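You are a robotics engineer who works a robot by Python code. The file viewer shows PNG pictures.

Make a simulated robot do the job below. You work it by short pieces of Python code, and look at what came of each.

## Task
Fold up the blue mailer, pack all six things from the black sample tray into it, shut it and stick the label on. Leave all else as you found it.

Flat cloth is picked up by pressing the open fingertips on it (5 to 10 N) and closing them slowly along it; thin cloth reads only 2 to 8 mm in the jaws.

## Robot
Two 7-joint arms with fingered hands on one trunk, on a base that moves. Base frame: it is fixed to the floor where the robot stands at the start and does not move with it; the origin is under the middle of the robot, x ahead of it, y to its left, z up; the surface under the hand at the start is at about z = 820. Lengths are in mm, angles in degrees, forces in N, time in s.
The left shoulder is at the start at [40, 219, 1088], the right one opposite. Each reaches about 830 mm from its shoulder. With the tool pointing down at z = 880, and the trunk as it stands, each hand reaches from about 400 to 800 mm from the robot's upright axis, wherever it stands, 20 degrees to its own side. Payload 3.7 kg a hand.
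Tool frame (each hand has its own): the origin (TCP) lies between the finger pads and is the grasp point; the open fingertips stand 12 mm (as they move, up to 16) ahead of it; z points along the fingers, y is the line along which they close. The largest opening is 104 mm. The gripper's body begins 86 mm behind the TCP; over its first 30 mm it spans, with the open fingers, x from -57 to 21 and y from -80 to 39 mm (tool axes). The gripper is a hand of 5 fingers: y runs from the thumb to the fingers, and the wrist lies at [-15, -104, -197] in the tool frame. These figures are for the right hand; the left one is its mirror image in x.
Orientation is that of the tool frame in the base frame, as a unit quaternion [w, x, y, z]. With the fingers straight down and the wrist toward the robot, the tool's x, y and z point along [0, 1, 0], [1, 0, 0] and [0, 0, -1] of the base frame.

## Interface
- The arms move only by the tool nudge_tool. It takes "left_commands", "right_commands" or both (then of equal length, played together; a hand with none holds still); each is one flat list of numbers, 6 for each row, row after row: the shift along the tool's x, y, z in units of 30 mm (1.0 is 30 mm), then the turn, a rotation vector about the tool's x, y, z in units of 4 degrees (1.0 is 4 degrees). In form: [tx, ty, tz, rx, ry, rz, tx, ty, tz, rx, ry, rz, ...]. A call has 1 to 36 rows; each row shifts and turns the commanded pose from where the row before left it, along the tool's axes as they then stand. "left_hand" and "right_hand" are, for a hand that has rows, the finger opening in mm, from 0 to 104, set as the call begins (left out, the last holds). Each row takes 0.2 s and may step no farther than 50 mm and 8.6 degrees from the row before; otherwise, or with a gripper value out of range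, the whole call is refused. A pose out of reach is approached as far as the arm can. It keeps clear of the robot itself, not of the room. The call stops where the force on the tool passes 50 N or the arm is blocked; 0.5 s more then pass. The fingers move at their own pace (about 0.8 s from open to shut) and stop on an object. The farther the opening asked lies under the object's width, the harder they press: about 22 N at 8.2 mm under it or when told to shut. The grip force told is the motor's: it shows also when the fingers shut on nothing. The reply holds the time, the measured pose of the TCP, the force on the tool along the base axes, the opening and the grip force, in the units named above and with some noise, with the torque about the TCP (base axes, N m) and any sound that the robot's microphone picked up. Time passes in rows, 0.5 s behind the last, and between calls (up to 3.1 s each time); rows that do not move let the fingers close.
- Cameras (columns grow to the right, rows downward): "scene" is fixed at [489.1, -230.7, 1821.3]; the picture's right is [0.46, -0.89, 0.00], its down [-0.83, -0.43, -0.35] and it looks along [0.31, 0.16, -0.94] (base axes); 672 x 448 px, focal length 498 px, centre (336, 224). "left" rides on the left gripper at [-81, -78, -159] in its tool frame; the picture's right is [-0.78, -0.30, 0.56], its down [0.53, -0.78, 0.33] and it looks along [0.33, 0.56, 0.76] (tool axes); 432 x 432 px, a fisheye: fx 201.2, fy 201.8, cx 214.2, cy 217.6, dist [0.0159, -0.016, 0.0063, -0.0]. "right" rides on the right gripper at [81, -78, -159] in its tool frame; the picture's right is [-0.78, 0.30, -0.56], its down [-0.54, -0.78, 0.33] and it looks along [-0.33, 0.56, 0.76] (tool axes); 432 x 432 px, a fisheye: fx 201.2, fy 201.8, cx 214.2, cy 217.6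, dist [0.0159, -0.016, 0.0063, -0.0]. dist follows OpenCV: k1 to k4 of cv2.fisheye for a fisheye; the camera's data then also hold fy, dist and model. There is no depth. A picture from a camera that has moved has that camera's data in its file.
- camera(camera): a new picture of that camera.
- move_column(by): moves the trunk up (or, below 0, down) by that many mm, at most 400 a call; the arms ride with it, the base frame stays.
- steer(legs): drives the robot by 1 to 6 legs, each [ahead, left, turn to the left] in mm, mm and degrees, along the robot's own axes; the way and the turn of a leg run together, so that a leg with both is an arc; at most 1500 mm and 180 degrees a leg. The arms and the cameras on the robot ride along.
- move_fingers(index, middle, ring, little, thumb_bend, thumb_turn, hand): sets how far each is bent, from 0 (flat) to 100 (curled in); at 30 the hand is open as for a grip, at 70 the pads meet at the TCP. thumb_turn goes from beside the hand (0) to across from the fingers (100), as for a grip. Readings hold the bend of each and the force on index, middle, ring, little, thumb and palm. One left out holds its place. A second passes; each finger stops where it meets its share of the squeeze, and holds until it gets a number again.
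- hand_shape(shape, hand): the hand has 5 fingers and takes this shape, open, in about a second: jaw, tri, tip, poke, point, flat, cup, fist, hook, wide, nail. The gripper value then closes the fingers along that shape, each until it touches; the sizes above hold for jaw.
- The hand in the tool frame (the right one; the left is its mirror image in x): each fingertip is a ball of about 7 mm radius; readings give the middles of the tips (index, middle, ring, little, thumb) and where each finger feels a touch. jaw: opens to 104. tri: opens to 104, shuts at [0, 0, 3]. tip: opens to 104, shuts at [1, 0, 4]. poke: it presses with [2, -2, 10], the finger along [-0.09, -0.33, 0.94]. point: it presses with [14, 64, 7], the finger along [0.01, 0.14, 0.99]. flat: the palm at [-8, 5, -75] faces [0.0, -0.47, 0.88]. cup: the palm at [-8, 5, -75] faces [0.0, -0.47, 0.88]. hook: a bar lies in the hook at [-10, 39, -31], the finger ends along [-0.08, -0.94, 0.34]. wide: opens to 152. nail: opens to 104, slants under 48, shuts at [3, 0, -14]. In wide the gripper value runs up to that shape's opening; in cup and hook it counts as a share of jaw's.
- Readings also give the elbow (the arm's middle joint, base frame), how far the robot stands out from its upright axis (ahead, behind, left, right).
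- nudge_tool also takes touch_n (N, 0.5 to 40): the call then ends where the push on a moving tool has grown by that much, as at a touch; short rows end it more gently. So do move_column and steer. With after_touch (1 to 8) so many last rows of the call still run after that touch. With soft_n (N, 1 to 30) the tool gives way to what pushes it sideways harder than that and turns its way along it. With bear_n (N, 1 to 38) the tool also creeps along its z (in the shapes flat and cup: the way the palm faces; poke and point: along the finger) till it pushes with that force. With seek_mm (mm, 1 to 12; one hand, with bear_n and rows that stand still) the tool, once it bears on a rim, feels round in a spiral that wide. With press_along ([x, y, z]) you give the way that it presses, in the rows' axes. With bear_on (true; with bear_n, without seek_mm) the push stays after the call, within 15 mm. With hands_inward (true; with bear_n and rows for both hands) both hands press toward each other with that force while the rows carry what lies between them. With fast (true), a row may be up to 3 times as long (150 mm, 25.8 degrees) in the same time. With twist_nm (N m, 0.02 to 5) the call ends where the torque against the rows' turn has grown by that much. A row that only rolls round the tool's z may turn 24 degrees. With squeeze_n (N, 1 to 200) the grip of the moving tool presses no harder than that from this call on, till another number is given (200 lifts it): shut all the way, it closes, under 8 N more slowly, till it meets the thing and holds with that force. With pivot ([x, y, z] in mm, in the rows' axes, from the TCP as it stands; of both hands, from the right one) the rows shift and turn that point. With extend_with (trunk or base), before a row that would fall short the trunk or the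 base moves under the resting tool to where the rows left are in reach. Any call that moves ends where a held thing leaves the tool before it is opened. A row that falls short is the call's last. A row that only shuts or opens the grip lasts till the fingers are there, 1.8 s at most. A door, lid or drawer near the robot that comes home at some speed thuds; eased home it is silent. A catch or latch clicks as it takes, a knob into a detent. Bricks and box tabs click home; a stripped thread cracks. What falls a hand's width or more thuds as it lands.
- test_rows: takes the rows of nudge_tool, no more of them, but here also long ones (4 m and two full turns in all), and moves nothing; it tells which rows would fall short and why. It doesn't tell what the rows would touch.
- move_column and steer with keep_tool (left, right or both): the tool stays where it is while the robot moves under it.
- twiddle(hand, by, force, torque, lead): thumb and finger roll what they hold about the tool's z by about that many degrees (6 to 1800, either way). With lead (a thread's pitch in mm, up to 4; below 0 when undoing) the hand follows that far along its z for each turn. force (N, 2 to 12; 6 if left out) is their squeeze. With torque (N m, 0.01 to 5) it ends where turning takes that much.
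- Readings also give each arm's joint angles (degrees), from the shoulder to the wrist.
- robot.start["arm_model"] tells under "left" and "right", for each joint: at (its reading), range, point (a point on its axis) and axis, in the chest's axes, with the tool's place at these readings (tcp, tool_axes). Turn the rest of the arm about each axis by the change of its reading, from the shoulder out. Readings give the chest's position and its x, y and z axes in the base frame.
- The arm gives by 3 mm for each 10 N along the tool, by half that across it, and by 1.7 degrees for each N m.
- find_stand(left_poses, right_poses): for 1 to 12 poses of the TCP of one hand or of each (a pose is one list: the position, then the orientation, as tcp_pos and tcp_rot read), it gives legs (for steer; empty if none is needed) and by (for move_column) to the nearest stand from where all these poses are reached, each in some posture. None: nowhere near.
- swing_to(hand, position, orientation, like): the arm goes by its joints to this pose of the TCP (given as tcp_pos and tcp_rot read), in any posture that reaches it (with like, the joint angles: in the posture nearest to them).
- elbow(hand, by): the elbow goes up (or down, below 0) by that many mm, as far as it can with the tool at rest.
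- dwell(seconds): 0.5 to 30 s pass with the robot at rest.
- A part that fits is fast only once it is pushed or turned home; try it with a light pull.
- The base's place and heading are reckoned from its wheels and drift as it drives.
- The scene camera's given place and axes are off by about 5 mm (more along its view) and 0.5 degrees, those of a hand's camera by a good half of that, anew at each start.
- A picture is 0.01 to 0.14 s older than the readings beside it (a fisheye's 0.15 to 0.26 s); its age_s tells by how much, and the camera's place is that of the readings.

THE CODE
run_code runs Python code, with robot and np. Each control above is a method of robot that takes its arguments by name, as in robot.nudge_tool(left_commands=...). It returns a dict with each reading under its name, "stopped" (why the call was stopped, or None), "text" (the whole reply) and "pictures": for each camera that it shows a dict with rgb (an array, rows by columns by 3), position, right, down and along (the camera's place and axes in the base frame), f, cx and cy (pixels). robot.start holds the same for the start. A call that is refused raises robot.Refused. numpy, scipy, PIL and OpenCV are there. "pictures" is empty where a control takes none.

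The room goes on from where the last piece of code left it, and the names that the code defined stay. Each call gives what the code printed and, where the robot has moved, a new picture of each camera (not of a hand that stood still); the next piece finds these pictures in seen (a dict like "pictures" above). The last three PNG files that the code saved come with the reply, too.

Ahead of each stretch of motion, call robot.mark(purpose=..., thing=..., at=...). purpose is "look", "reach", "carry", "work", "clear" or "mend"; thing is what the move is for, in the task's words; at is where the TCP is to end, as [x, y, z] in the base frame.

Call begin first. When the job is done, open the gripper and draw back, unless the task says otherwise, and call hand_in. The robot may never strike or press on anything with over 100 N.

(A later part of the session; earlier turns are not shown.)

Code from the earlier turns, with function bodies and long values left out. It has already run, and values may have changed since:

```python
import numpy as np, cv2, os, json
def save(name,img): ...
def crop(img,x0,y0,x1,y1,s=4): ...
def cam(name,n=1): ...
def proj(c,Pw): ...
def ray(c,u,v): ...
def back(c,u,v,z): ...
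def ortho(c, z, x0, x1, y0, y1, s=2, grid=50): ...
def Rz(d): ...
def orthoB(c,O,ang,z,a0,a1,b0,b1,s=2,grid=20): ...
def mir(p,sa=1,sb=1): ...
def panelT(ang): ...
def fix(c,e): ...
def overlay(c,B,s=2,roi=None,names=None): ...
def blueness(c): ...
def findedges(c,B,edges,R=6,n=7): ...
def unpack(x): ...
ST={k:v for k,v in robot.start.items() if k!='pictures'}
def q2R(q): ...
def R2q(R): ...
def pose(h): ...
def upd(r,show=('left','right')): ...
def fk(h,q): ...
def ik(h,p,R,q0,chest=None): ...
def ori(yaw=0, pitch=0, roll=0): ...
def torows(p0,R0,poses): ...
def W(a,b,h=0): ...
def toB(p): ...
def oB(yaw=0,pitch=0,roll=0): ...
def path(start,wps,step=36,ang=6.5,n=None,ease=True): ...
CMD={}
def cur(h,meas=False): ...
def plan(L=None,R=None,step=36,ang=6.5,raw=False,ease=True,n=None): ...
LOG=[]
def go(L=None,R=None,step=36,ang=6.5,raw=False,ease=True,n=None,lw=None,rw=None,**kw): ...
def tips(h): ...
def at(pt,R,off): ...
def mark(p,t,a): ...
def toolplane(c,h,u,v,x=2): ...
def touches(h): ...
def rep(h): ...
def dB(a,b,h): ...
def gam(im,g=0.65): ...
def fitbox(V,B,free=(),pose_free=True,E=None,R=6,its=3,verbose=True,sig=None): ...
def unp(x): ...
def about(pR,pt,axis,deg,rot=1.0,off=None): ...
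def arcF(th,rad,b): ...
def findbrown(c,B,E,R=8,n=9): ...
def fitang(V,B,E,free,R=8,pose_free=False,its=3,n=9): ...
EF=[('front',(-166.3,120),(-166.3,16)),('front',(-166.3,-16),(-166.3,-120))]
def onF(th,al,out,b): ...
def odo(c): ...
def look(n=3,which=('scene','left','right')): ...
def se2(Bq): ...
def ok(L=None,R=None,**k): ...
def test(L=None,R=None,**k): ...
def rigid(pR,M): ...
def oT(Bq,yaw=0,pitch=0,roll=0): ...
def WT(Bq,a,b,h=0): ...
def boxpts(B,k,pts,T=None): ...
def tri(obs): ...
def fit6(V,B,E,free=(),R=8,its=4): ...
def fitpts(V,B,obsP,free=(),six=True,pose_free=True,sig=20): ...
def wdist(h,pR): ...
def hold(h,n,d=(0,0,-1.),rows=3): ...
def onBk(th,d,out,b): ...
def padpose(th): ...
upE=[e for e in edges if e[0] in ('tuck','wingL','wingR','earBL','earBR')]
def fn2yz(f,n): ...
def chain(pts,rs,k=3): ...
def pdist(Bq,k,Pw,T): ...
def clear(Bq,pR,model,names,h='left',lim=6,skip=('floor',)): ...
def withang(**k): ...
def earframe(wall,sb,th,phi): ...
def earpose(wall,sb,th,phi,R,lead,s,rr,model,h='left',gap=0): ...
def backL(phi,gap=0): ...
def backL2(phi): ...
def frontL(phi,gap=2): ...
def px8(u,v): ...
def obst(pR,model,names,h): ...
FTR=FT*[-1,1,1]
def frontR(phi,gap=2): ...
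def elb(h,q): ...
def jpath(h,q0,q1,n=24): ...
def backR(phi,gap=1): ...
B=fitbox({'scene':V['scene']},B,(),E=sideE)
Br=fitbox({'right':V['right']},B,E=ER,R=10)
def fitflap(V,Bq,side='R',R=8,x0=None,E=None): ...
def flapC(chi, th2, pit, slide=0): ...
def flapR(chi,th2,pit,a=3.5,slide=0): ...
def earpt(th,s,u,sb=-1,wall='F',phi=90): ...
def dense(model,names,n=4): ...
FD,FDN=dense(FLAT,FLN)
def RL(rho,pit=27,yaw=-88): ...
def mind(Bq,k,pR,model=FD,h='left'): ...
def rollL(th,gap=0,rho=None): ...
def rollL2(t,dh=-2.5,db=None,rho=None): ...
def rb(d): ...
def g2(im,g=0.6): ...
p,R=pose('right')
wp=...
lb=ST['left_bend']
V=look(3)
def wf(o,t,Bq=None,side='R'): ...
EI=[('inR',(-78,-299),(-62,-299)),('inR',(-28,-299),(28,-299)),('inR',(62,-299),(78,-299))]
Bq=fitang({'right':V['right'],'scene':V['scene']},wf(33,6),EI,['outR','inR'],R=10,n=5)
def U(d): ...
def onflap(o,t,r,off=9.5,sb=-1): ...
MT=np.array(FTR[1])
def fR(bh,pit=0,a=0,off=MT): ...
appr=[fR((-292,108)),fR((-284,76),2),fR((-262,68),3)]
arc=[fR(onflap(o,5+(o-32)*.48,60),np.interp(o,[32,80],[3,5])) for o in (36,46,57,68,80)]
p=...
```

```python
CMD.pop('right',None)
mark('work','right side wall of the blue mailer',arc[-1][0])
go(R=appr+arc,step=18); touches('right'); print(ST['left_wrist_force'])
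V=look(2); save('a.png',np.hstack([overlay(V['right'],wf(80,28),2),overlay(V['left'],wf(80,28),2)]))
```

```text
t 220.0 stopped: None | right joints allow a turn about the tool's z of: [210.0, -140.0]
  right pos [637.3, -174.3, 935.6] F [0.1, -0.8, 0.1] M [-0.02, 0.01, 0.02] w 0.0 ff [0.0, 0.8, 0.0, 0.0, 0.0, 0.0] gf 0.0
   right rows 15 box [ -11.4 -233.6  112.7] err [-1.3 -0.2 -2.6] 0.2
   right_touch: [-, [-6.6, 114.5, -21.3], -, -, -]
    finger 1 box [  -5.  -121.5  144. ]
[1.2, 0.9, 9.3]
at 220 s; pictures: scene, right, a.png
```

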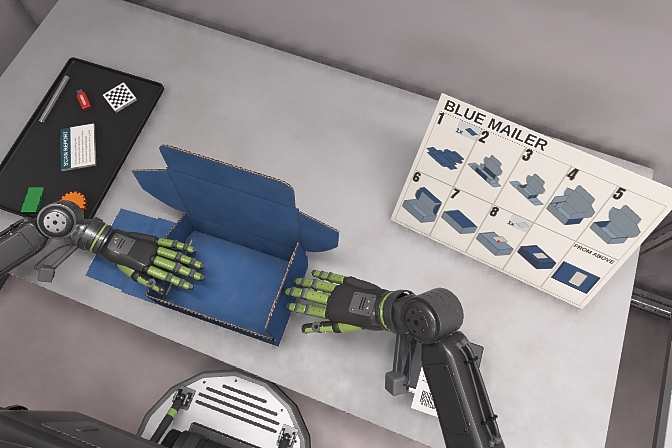

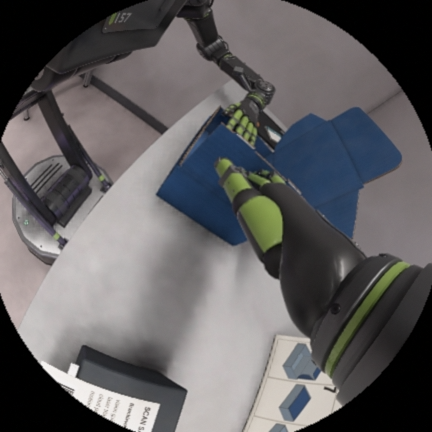

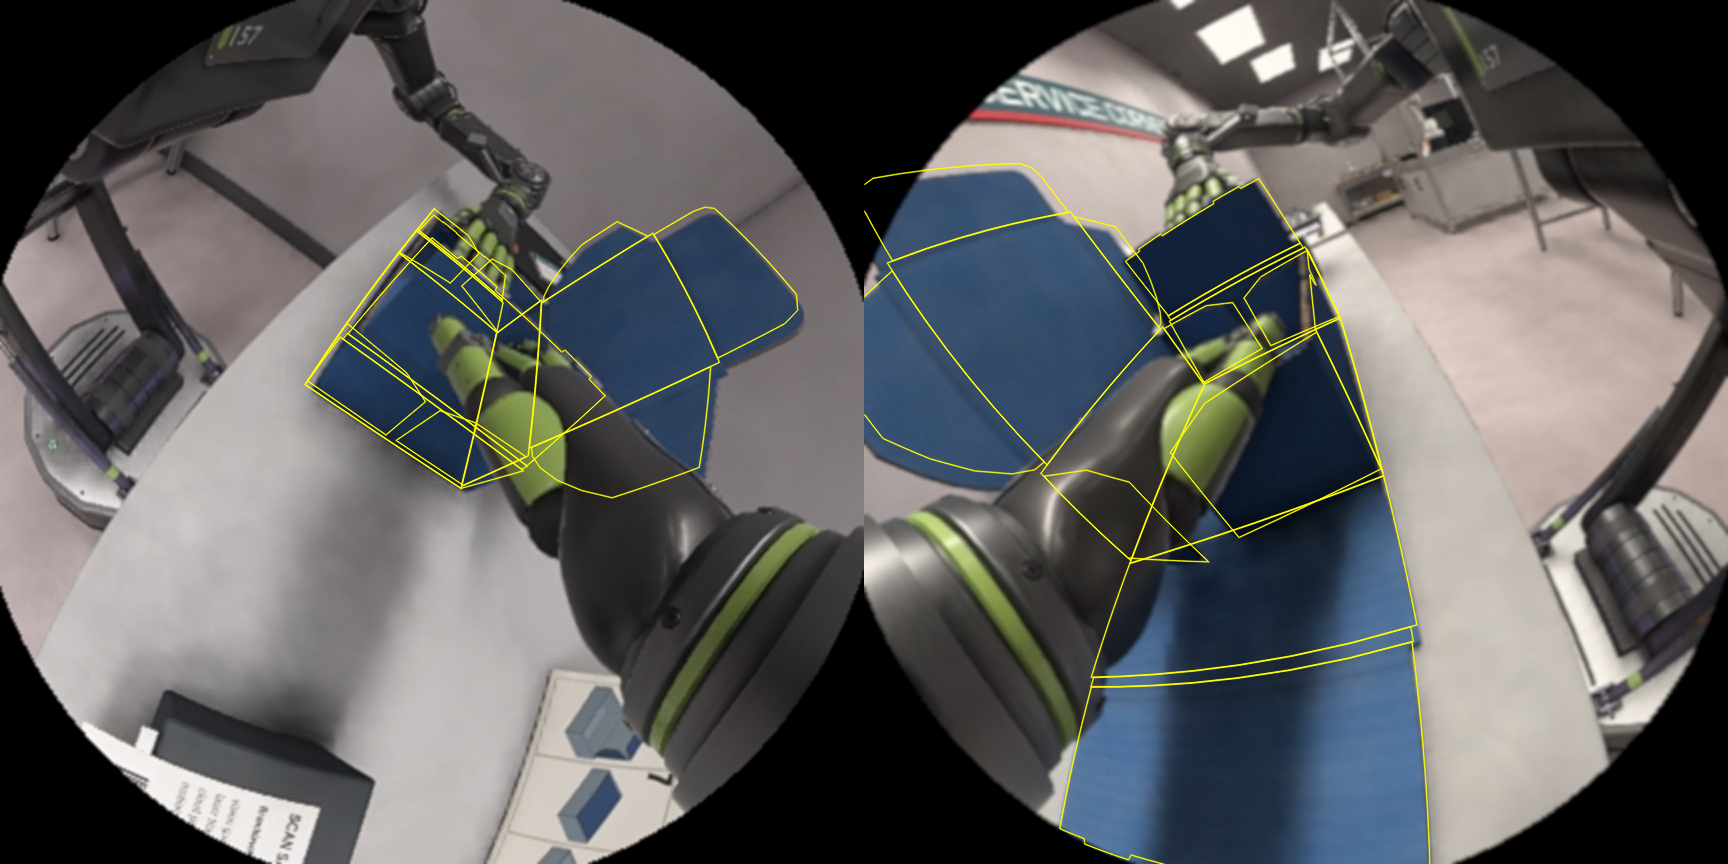

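```python
def jawF(w): return np.array([-11,w/2+7,4.])
def foldR(al,r,pit,w,o=90,a=1,sb=-1):
    bh=onflap(o,al-o,r,9.0,sb); return at(W(a,bh[0],bh[1]),oB(90,pit),jawF(w))
def thb(pR,w,h='right'): return np.round(toB(pR[0]+pR[1]@np.array([0,-w/2-8,2.])),1)
w=66
st1=[foldR(106,52,14,w,78),foldR(118,56,22,w,86),foldR(132,56,28,w),foldR(147,56,31,w),foldR(160,56.5,31,w)]
st2=[foldR(168,57,28,w),foldR(180,58.5,19.5,w),foldR(192,61,10,w),foldR(205,63,1,w)]
for p in st1+st2: print(np.round(toB(p[0])),thb(p,w),wdist('right',p))
assert ok(R=st1+st2)
mark('work','right inner wall of the blue mailer',st2[-1][0])
upd(robot.hand_shape(shape='jaw',hand='right'),('right',)); rep('right')
go(R=st1,step=16,ang=5,rw=w); rep('right'); print(ST['left_wrist_force'])
V=look(2); save('a.png',np.hstack([overlay(V['right'],wf(90,70),2),overlay(V['left'],wf(90,70),2)])); save('b.png',overlay(V['scene'],wf(90,70),4,(120,130,400,370)))
```

```text
[ -10. -178.  131.] [ -10.  -216.8  119. ] (379, [5.0, -326.0, 297.0])
[ -10. -151.  128.] [ -10.  -188.6  110.9] (376, [5.0, -322.0, 272.0])
[ -10. -131.  118.] [ -10.  -166.2   97. ] (375, [5.0, -315.0, 243.0])
[ -10. -118.  106.] [ -10.  -152.2   83.3] (375, [5.0, -309.0, 221.0])
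[ -10. -110.   96.] [ -10.  -143.7   72.7] (374, [5.0, -300.0, 211.0])
[ -10. -106.   90.] [ -10.  -141.5   69.1] (371, [5.0, -291.0, 215.0])
[ -10. -103.   84.] [ -10.  -141.    68.1] (365, [5.0, -267.0, 235.0])
[ -10. -101.   77.] [ -10.  -140.6   67.8] (361, [5.0, -237.0, 253.0])
[ -10. -101.   68.] [ -10.  -141.8   65.3] (361, [5.0, -208.0, 263.0])
11 rows: every row is in reach
t 221.0 stopped: None | 
  right pos [637.2, -174.3, 935.6] F [1.1, -0.1, 0.6] M [-0.03, 0.02, 0.02] w 99.0 ff [0.1, 0.3, 0.0, 0.0, 0.0, 0.0] gf 0.0
  tips [[-17.2, -173.3, 115.6], [-21.6, -285.1, 103.8]] tool [5.6, 60.4, 2.4] [10.2, -52.0, 4.3]
   right_touch: [-, [-6.6, 114.5, -21.3], -, -, -]
    finger 1 box [  -5.1 -121.4  144. ]
t 223.5 stopped: None | right joints allow a turn about the tool's z of: [40.0, -150.0]
  right pos [616.8, -51.2, 917.7] F [0.5, -1.1, 2.8] M [0.05, -0.01, -0.02] w 68.1 ff [0.0, 1.9, 0.1, 0.1, 0.0, 0.0] gf 0.1
   right rows 10 box [ -13.  -108.9   94.8] err [-3.1  0.3 -0.7] 0.5
  tips [[-18.9, -71.3, 112.7], [-12.5, -141.5, 70.7]] tool [5.8, 41.4, 4.3] [-0.5, -40.4, 3.5]
   right_touch: [-, [-8.6, 42.5, 12.4], -, -, -]
    finger 1 box [ -4.5 -66.1 106.3]
[0.3, 0.8, 9.7]
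at 224 s; pictures: scene, right, a.png, b.png
```

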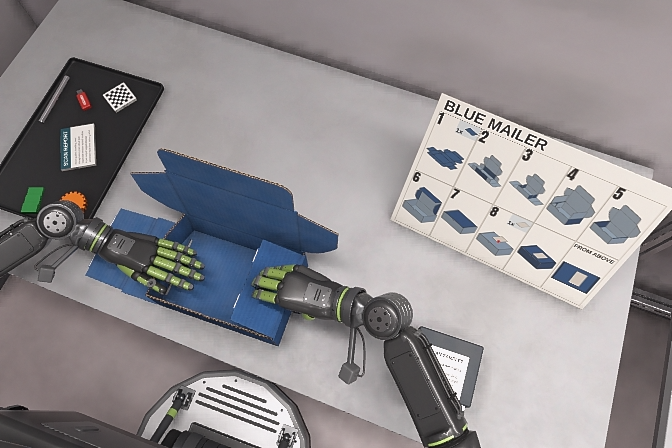

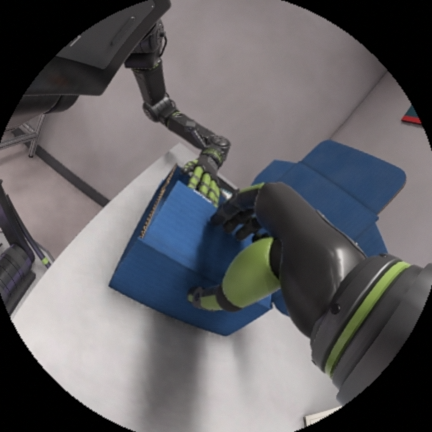

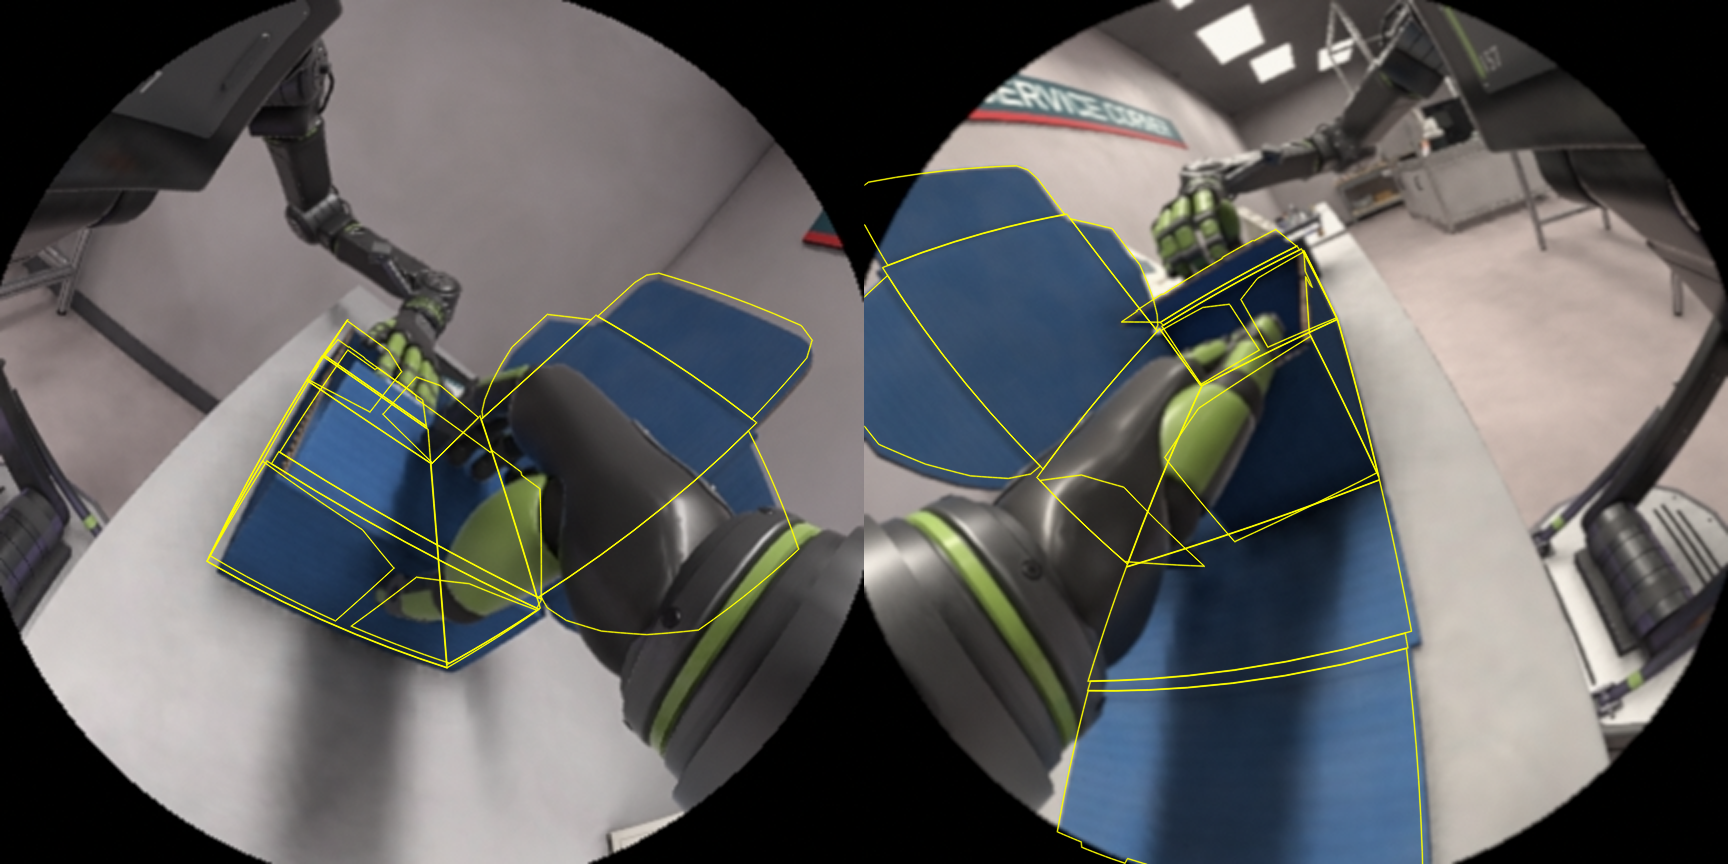

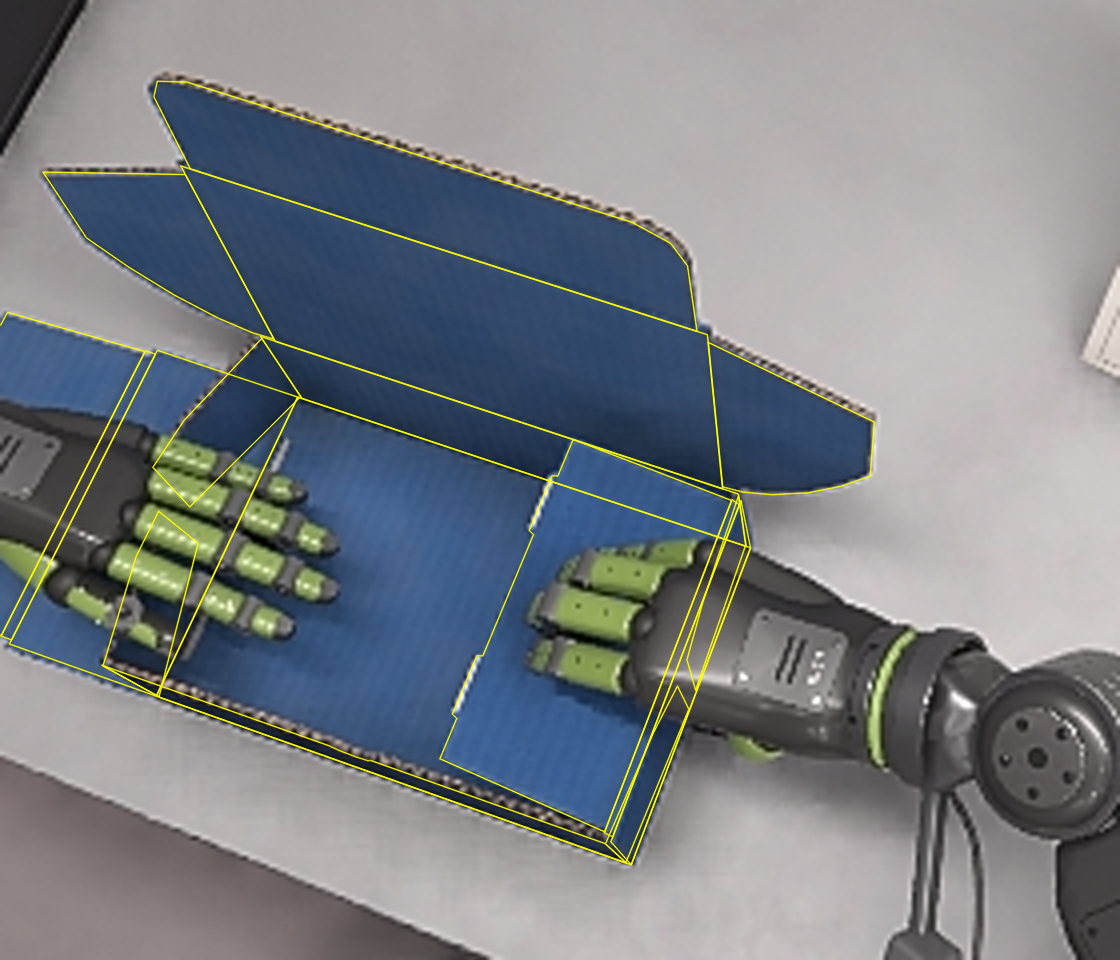

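```python
st2=[foldR(169,58,27,w),foldR(180,60,19.5,w),foldR(192,62.5,10,w),foldR(205,65,1,w),foldR(215,66,-3,w)]
for p in st2: print(np.round(toB(p[0])),thb(p,w))
go(R=st2,step=5,ang=4,ease=False,touch_n=8); rep('right'); print(ST['left_wrist_force'],ST['left_finger forces'])
V=look(3); Bq=wf(90,125); save('a.png',np.hstack([overlay(V['right'],Bq,2),crop(g2(V['left']['rgb']),120,60,280,220,5.4)[:864,:864]])); save('b.png',overlay(V['scene'],Bq,4,(120,130,400,370)))
```

```text
[ -10. -105.   90.] [ -10.  -140.7   69.5]
[ -10. -101.   84.] [ -10.  -139.5   68.1]
[-10. -99.  77.] [ -10.  -139.1   67.5]
[-10. -99.  67.] [ -10.  -139.9   64.5]
[ -10. -102.   58.] [ -10.  -142.9   58.5]
t 226.4 stopped: None | right joints allow a turn about the tool's z of: [170.0, -170.0]
  right pos [615.9, -43.9, 880.4] F [-0.6, 0.3, 1.5] M [0.08, 0.0, 0.0] w 67.6 ff [0.5, 1.5, 0.0, 0.0, 0.0, 0.0] gf 0.1
   right rows 10 box [ -12.8 -101.5   57.5] err [-2.8 -0.  -0.9] 0.4
  tips [[-19.2, -61.9, 51.9], [-12.1, -142.0, 55.9]] tool [6.2, 39.9, 3.7] [-0.5, -40.4, 3.5]
   right_touch: [[6.0, 37.0, 9.7], [-12.2, 41.3, 11.5], -, -, -]
    finger 0 box [-19. -65.  46.]
    finger 1 box [ -0.8 -60.8  44. ]
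[0.9, 1.3, 10.1] [0.0, 0.0, 0.0, 2.2, 7.8, 0.0]
at 226 s; pictures: scene, right, a.png, b.png
```

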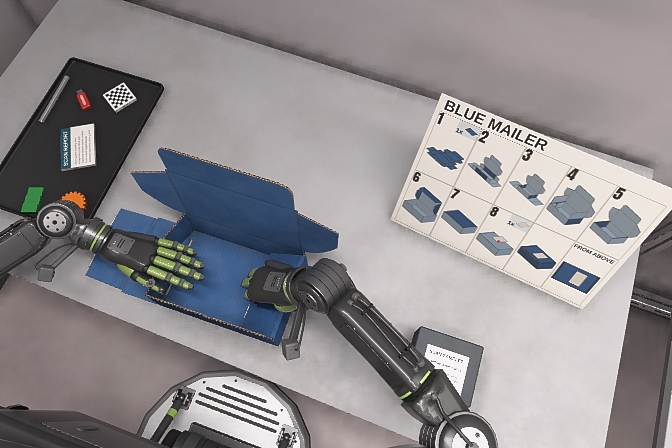

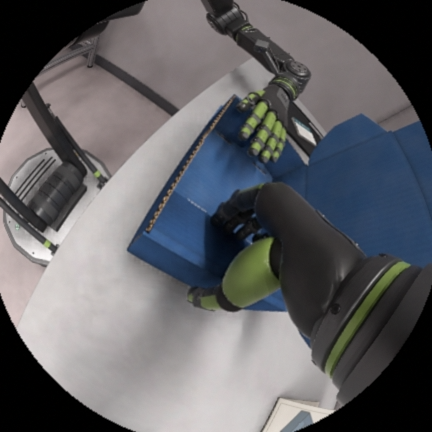

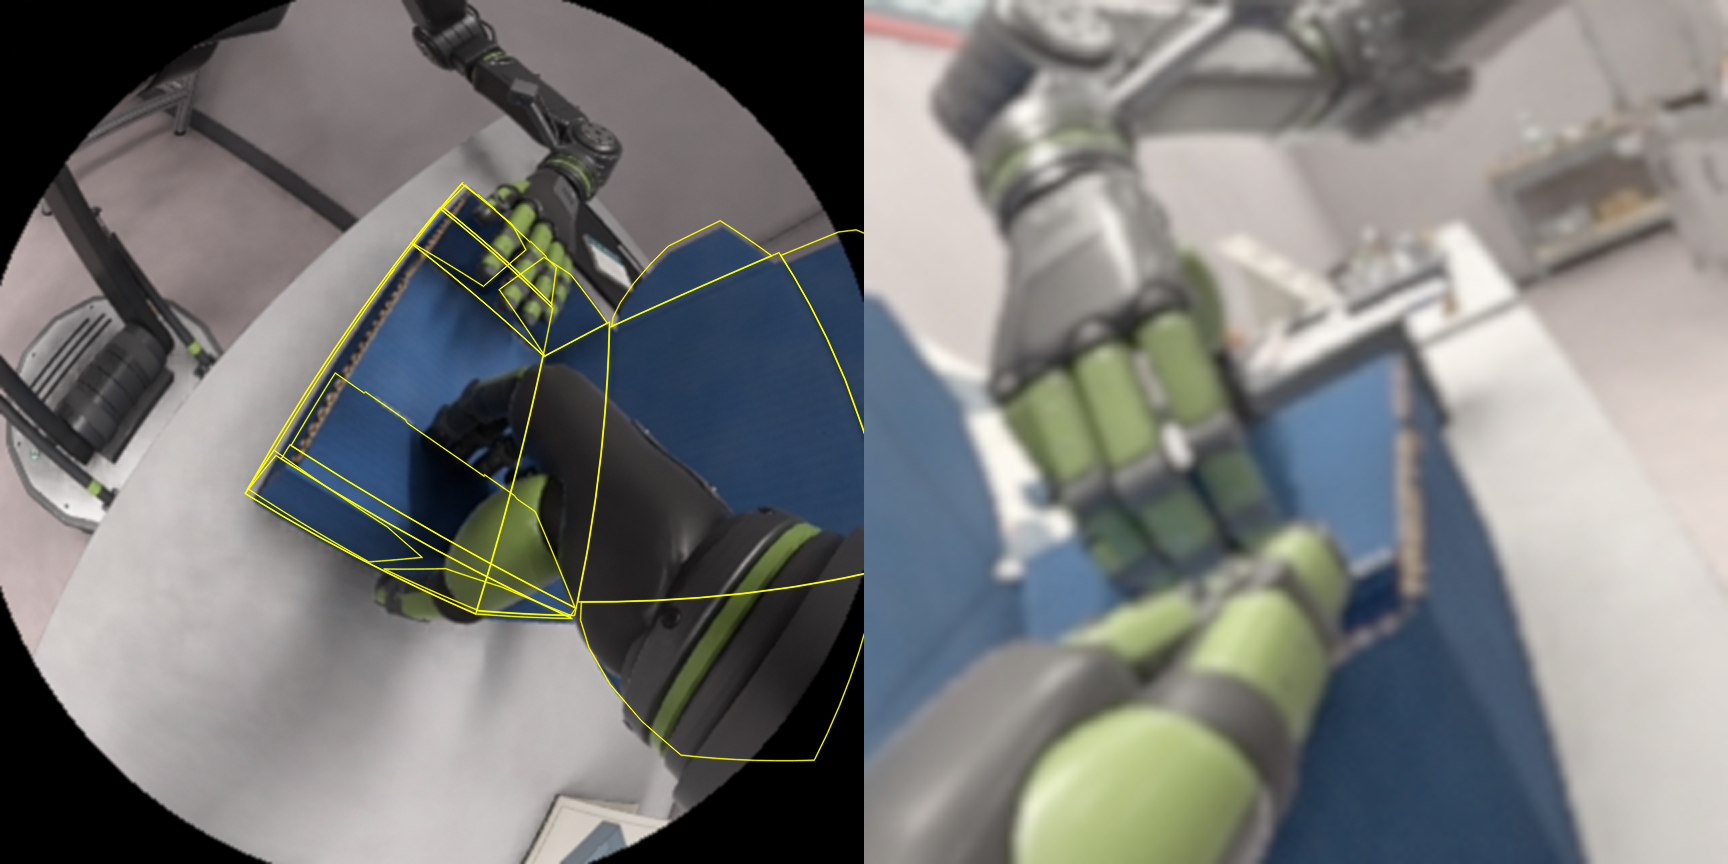

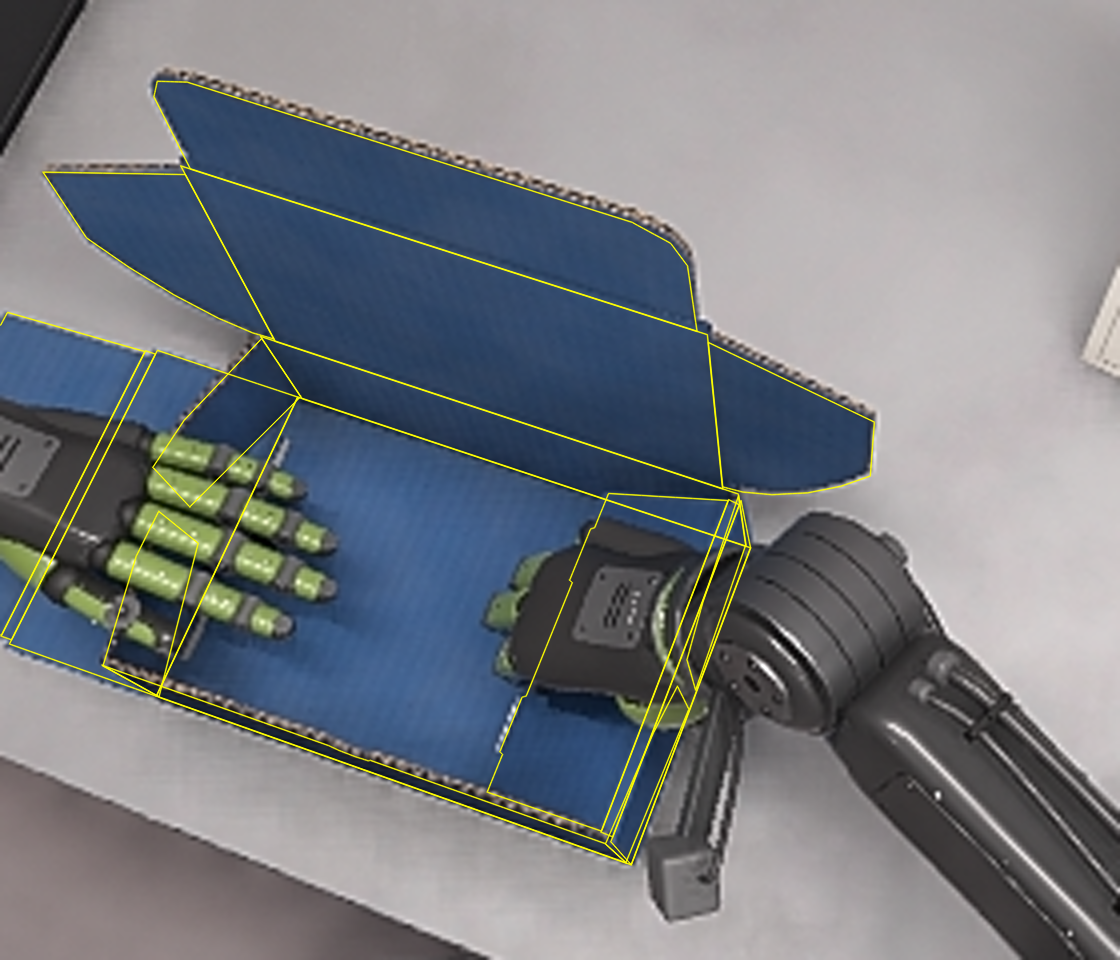

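```python
st3=[foldR(226,64,-2,w),foldR(236,62,-1,w),(W(-10,-122,31),oB(90,0))]
for p in st3: print(np.round(toB(p[0])),thb(p,w))
mark('work','right inner wall of the blue mailer',W(-10,-123.7,25))
go(R=st3,step=8,ang=4,ease=False); rep('right')
go(R=[(W(-10,-123.5,28),oB(90,0)),(W(-10,-123.7,25),oB(90,0)),(W(-10,-123.7,25),oB(90,0)),(W(-10,-123.7,25),oB(90,0))],raw=True,rw=0,squeeze_n=200); rep('right'); print(ST['left_wrist_force'],ST['left_finger forces']); print(LOG[-1]['text'][-300:])
V=look(3); Bq=wf(90,180); save('a.png',np.hstack([overlay(V['right'],Bq,2),crop(g2(V['left']['rgb']),120,60,280,220,5.4)[:864,:864]])); save('b.png',overlay(V['scene'],Bq,4,(120,130,400,370)))
```

```text
[ -10. -110.   48.] [ -10.  -151.1   47.3]
[ -10. -119.   40.] [ -10.  -159.8   38.8]
[ -10. -122.   31.] [ -10. -163.   29.]
t 227.9 stopped: None | right joints allow a turn about the tool's z of: [170.0, -160.0]
  right pos [620.2, -63.4, 852.6] F [-0.8, 1.6, 1.0] M [0.12, -0.01, -0.01] w 66.0 ff [0.7, 1.4, 0.0, 0.1, 0.0, 0.1] gf 0.0
   right rows 5 box [ -11.5 -121.4   29.7] err [-1.6  0.3 -1.3] 0.3
  tips [[-17.9, -81.6, 26.0], [-10.8, -161.8, 26.1]] tool [6.2, 39.9, 3.7] [-0.5, -40.4, 3.5]
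   right_touch: [[6.2, 34.6, 7.0], [-10.5, 34.0, 8.3], -, -, -]
    finger 0 box [-17.9 -86.8  22.7]
    finger 1 box [ -1.2 -87.4  21.5]
t 229.2 stopped: None | right joints allow a turn about the tool's z of: [170.0, -160.0]
  right pos [620.5, -65.0, 845.6] F [0.0, 1.0, 1.3] M [0.03, 0.01, -0.01] w 55.7 ff [0.3, 0.8, 0.4, 0.1, 0.0, 0.1] gf 0.0
   right rows 4 box [ -11.5 -123.1   22.7] err [-1.5  0.4 -2.3] 0.3
  tips [[-18.3, -82.9, 18.7], [-10.3, -151.5, 20.1]] tool [6.7, 40.2, 3.9] [-1.0, -28.4, 2.6]
   right_touch: [[7.4, 34.4, 7.0], [-10.4, 33.8, 6.1], [-27.0, 32.6, 2.3], -, -]
    finger 0 box [-19.  -88.7  15.6]
    finger 1 box [ -1.2 -89.2  16.6]
    finger 2 box [ 15.4 -90.3  20.5]
[2.1, 0.7, 9.9] [0.0, 0.1, 0.0, 1.9, 8.3, 0.1]
ow a turn about the tool's z of: [170.0, -160.0]
trunk travel left (down, up): [-319.0, 152.0]
robot x, y, heading: [221.0, 6.1, 8.6]
stands out: [449.0, 390.0, 557.0, 540.0]
chest position: [223.4, 4.1, 1080.4]
chest axes: [[0.989, 0.1482, -0.0005], [-0.1482, 0.989, -0.0002], [0.0005, 0.0003, 1.0]]
at 230 s; pictures: scene, right, a.png, b.png
```

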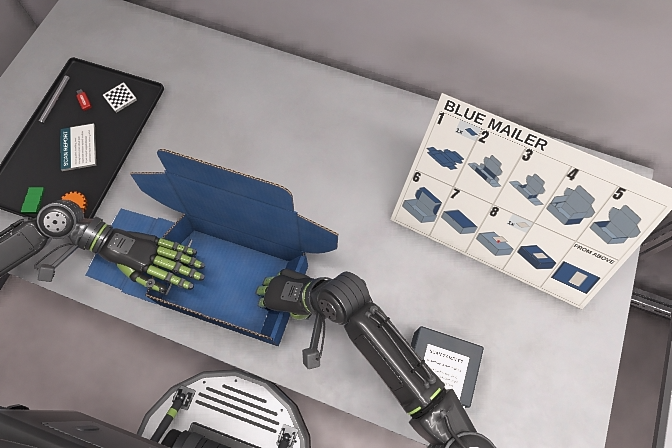

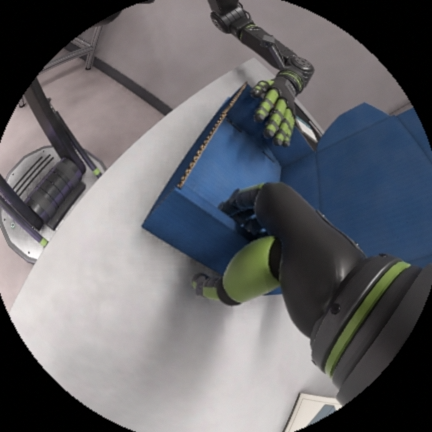

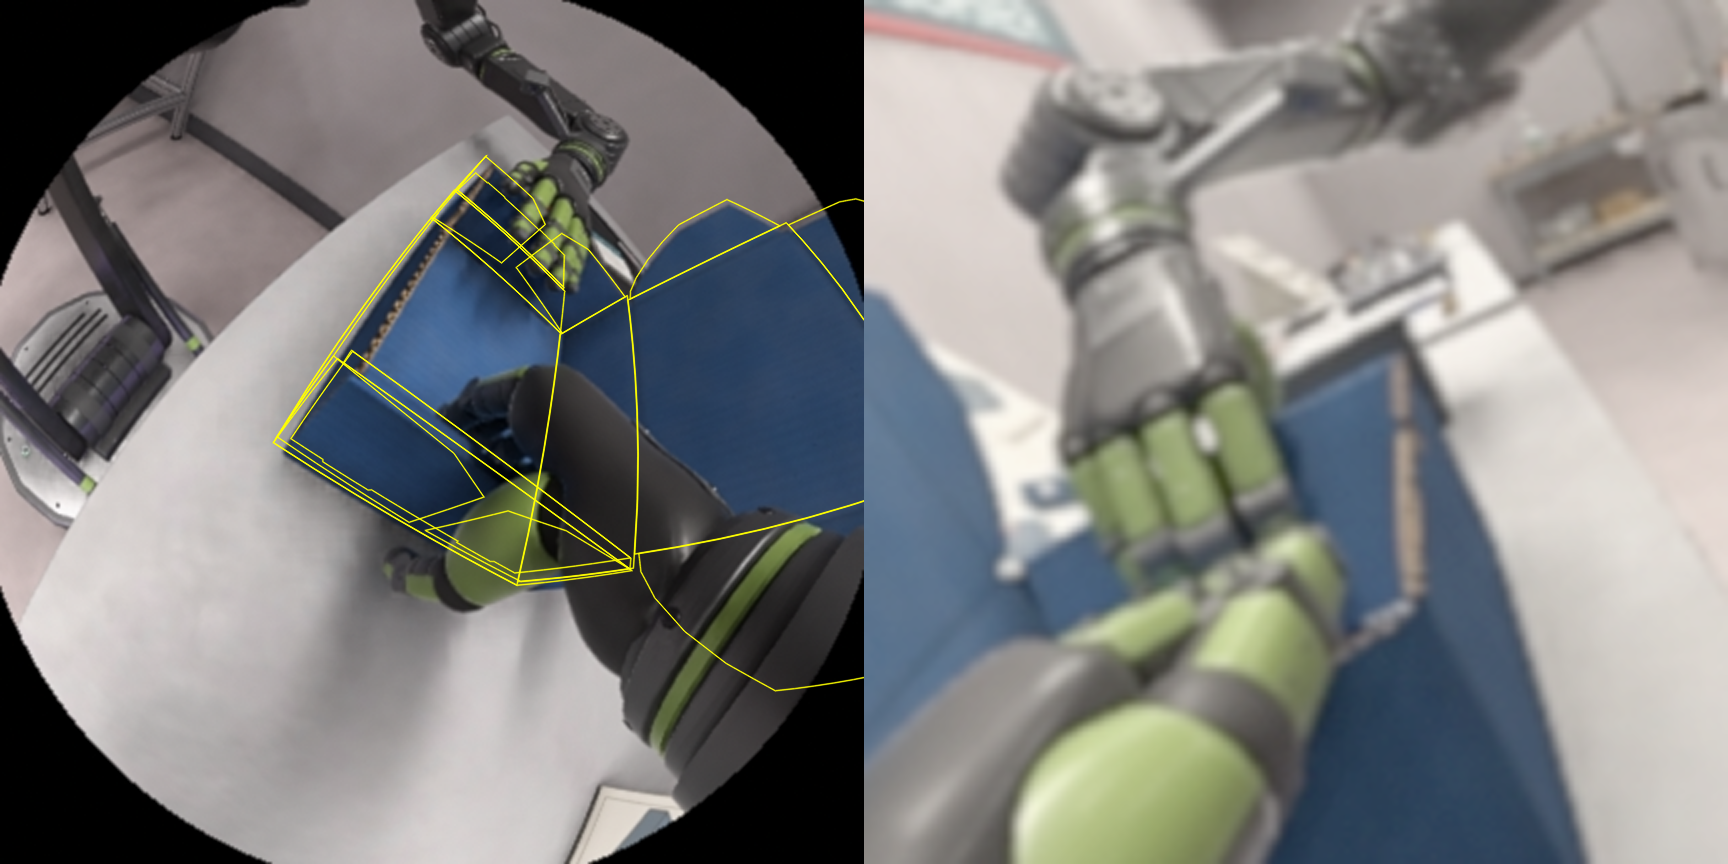

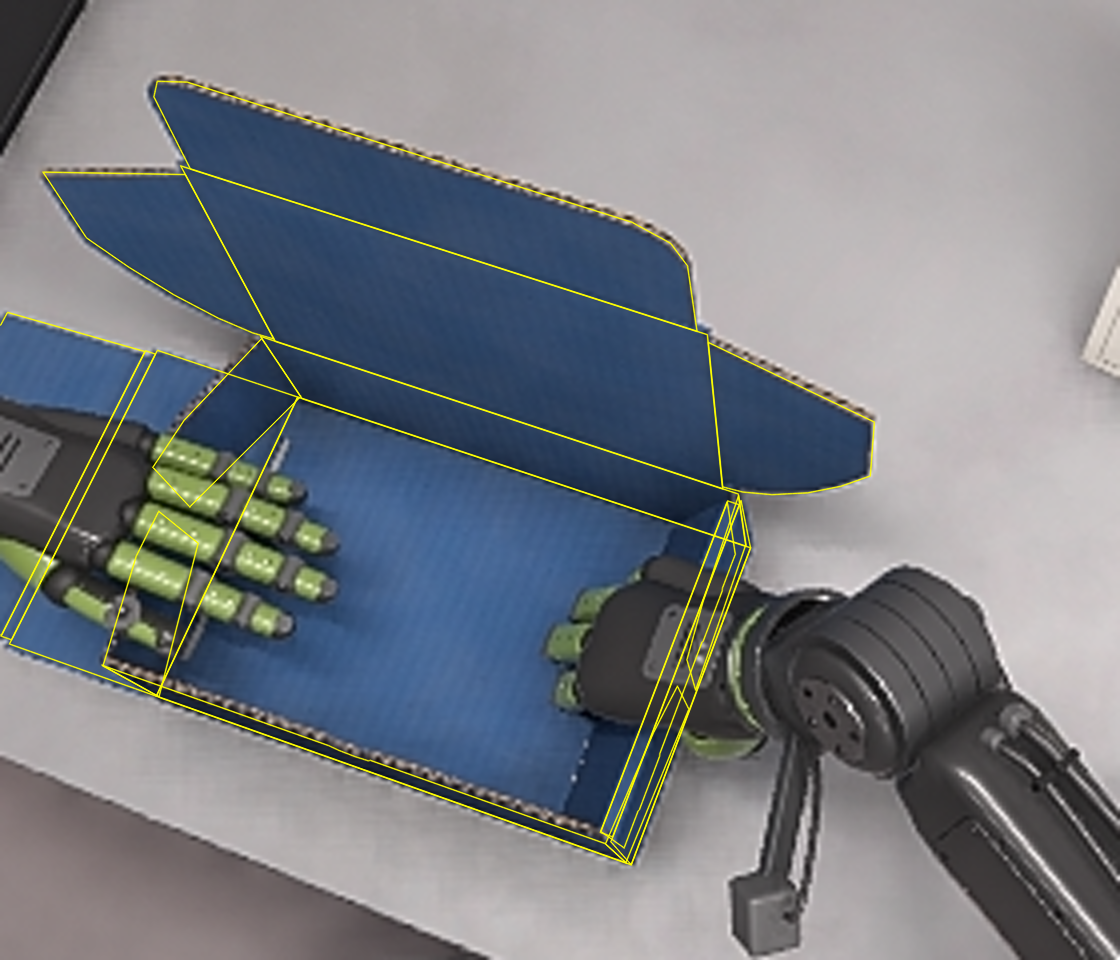

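```python
r=robot.nudge_tool(right_commands=[0]*6,right_hand=0); upd(r,('right','left')); LOG.append(r); rep('right'); print(ST['right_bend'])
V=look(3); Bq=wf(90,180); save('a.png',np.hstack([overlay(V['right'],Bq,2),crop(g2(V['left']['rgb']),120,60,280,220,5.4)[:864,:864]])); save('b.png',overlay(V['scene'],Bq,4,(120,130,400,370)))
```

```text
t 232.2 stopped: None | right joints allow a turn about the tool's z of: [170.0, -160.0]
  right pos [621.0, -66.4, 844.3] F [0.0, -2.2, -0.8] M [0.04, 0.01, 0.07] w 32.9 ff [7.2, 3.1, 1.9, 0.0, 16.1, 0.0] gf 22.1
  left pos [551.6, 184.2, 829.6] F [0.8, 0.6, 9.2] M [-0.05, 0.09, 0.02] w 0.1 ff [0.1, 0.1, 0.1, 1.1, 8.1, 0.1] gf 0.1
  tips [[-18.1, -93.5, 16.9], [-12.5, -130.6, 23.2]] tool [6.7, 31.1, 4.4] [1.4, -6.1, -1.8]
   right_touch: [[6.2, 27.2, 5.3], [-11.5, 26.9, 5.0], [-26.3, 25.4, 1.9], -, [0.9, -0.6, -0.3]]
    finger 0 box [-17.5 -97.4  16. ]
    finger 1 box [  0.2 -97.6  16.3]
    finger 2 box [ 15.  -99.   19.5]
    finger 4 box [ -12.1 -125.1   21.7]
[51.0, 51.0, 52.0, 45.0, 65.0, 100.0]
at 233 s; pictures: scene, right, a.png, b.png
```

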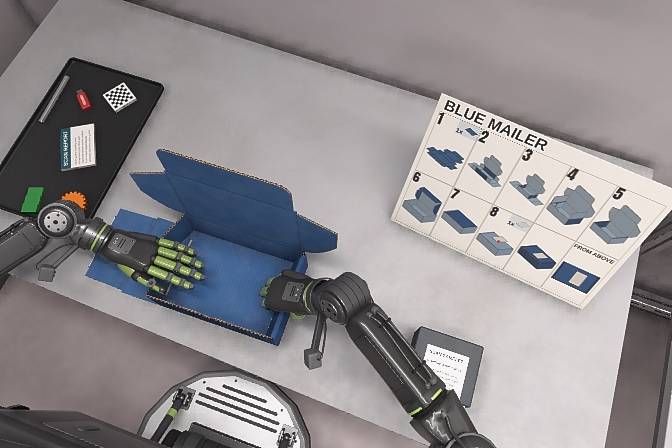

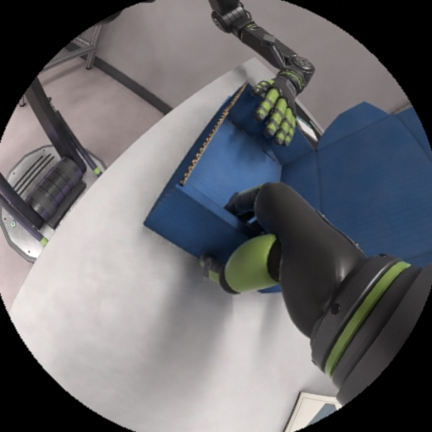

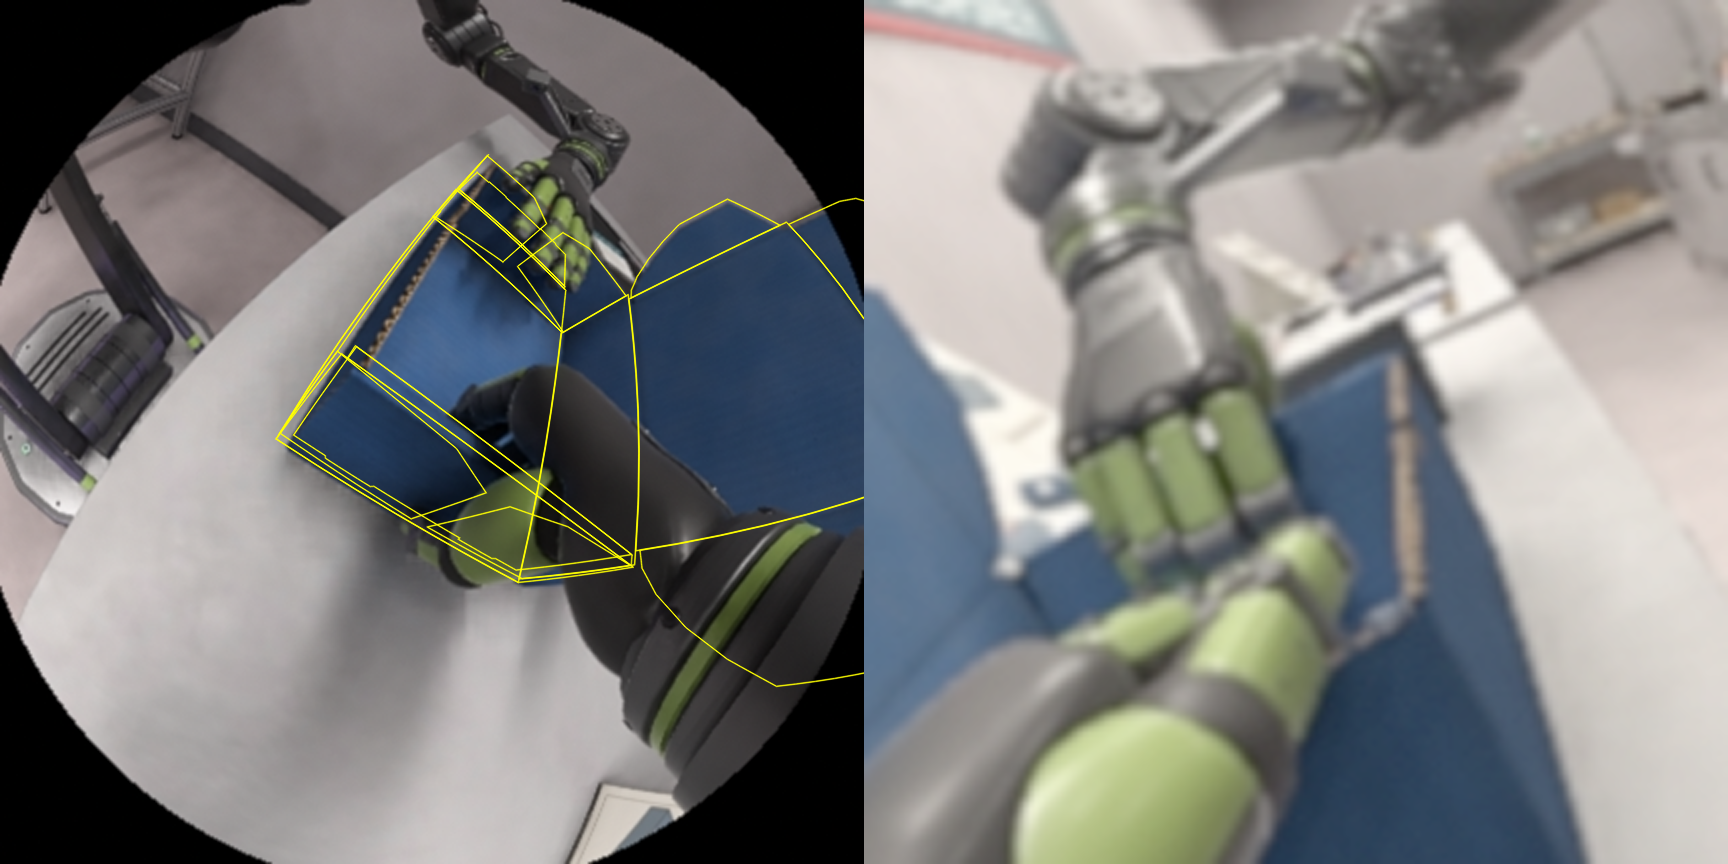

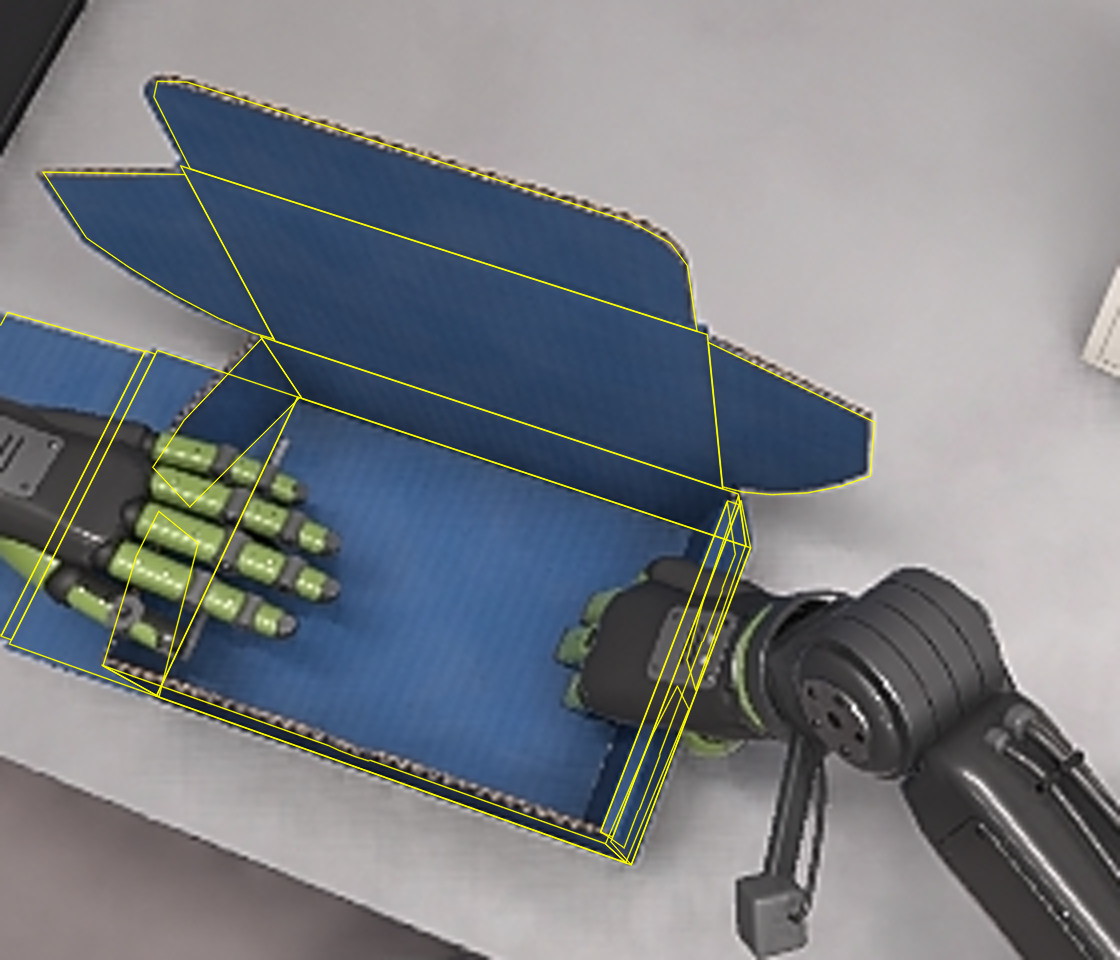

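```python
CMD.pop('right',None); s0=pose('right'); piv=s0[0]+s0[1]@np.array([1.4,-6.1,-1.8]); axP=dB(1,0,0)
rows=[about(s0,piv,axP,d) for d in (2,4,6,8,8,8,8)]
print(np.round(toB(rows[-1][0]+rows[-1][1]@np.array([6.7,31.1,4.4])),1))
go(R=rows,raw=True,rw=0); rep('right'); print(ST['right_bend'],ST['left_wrist_force'],ST['left_finger forces'])
V=look(3); Bq=wf(90,180); save('a.png',np.hstack([overlay(V['right'],Bq,2),crop(g2(V['left']['rgb']),120,60,280,220,5.4)[:864,:864]])); save('b.png',overlay(V['scene'],Bq,4,(120,130,400,370)))
```

```text
[-18.1 -93.   22.1]
t 234.1 stopped: None | right joints allow a turn about the tool's z of: [170.0, -160.0]
  right pos [620.0, -67.6, 846.2] F [0.0, -3.6, -0.4] M [-0.16, -0.04, 0.11] w 27.7 ff [6.4, 1.9, 1.2, 1.7, 15.4, 0.0] gf 22.3
   right rows 7 box [ -12.4 -125.6   23.3] err [-1.  -1.4  1. ] 0.1
  tips [[-18.7, -99.0, 23.6], [-12.1, -127.6, 23.6]] tool [6.2, 26.4, 3.3] [-0.2, -2.0, -0.6]
   right_touch: [[5.5, 23.4, 3.7], [-10.9, 22.6, 2.1], [-28.1, 22.7, 0.2], [-46.3, 19.3, -56.8], [-0.4, 3.3, 0.5]]
    finger 0 box [ -18.  -101.9   22.8]
    finger 1 box [  -1.6 -102.8   24.3]
    finger 2 box [  15.6 -102.9   26.3]
    finger 3 box [  33.6 -113.8   82.4]
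    finger 4 box [ -12.  -122.2   23.2]
[55.0, 54.0, 55.0, 45.0, 73.0, 100.0] [0.6, 1.2, 9.5] [0.0, 0.1, 0.0, 1.7, 7.7, 0.0]
at 234 s; pictures: scene, right, a.png, b.png
```

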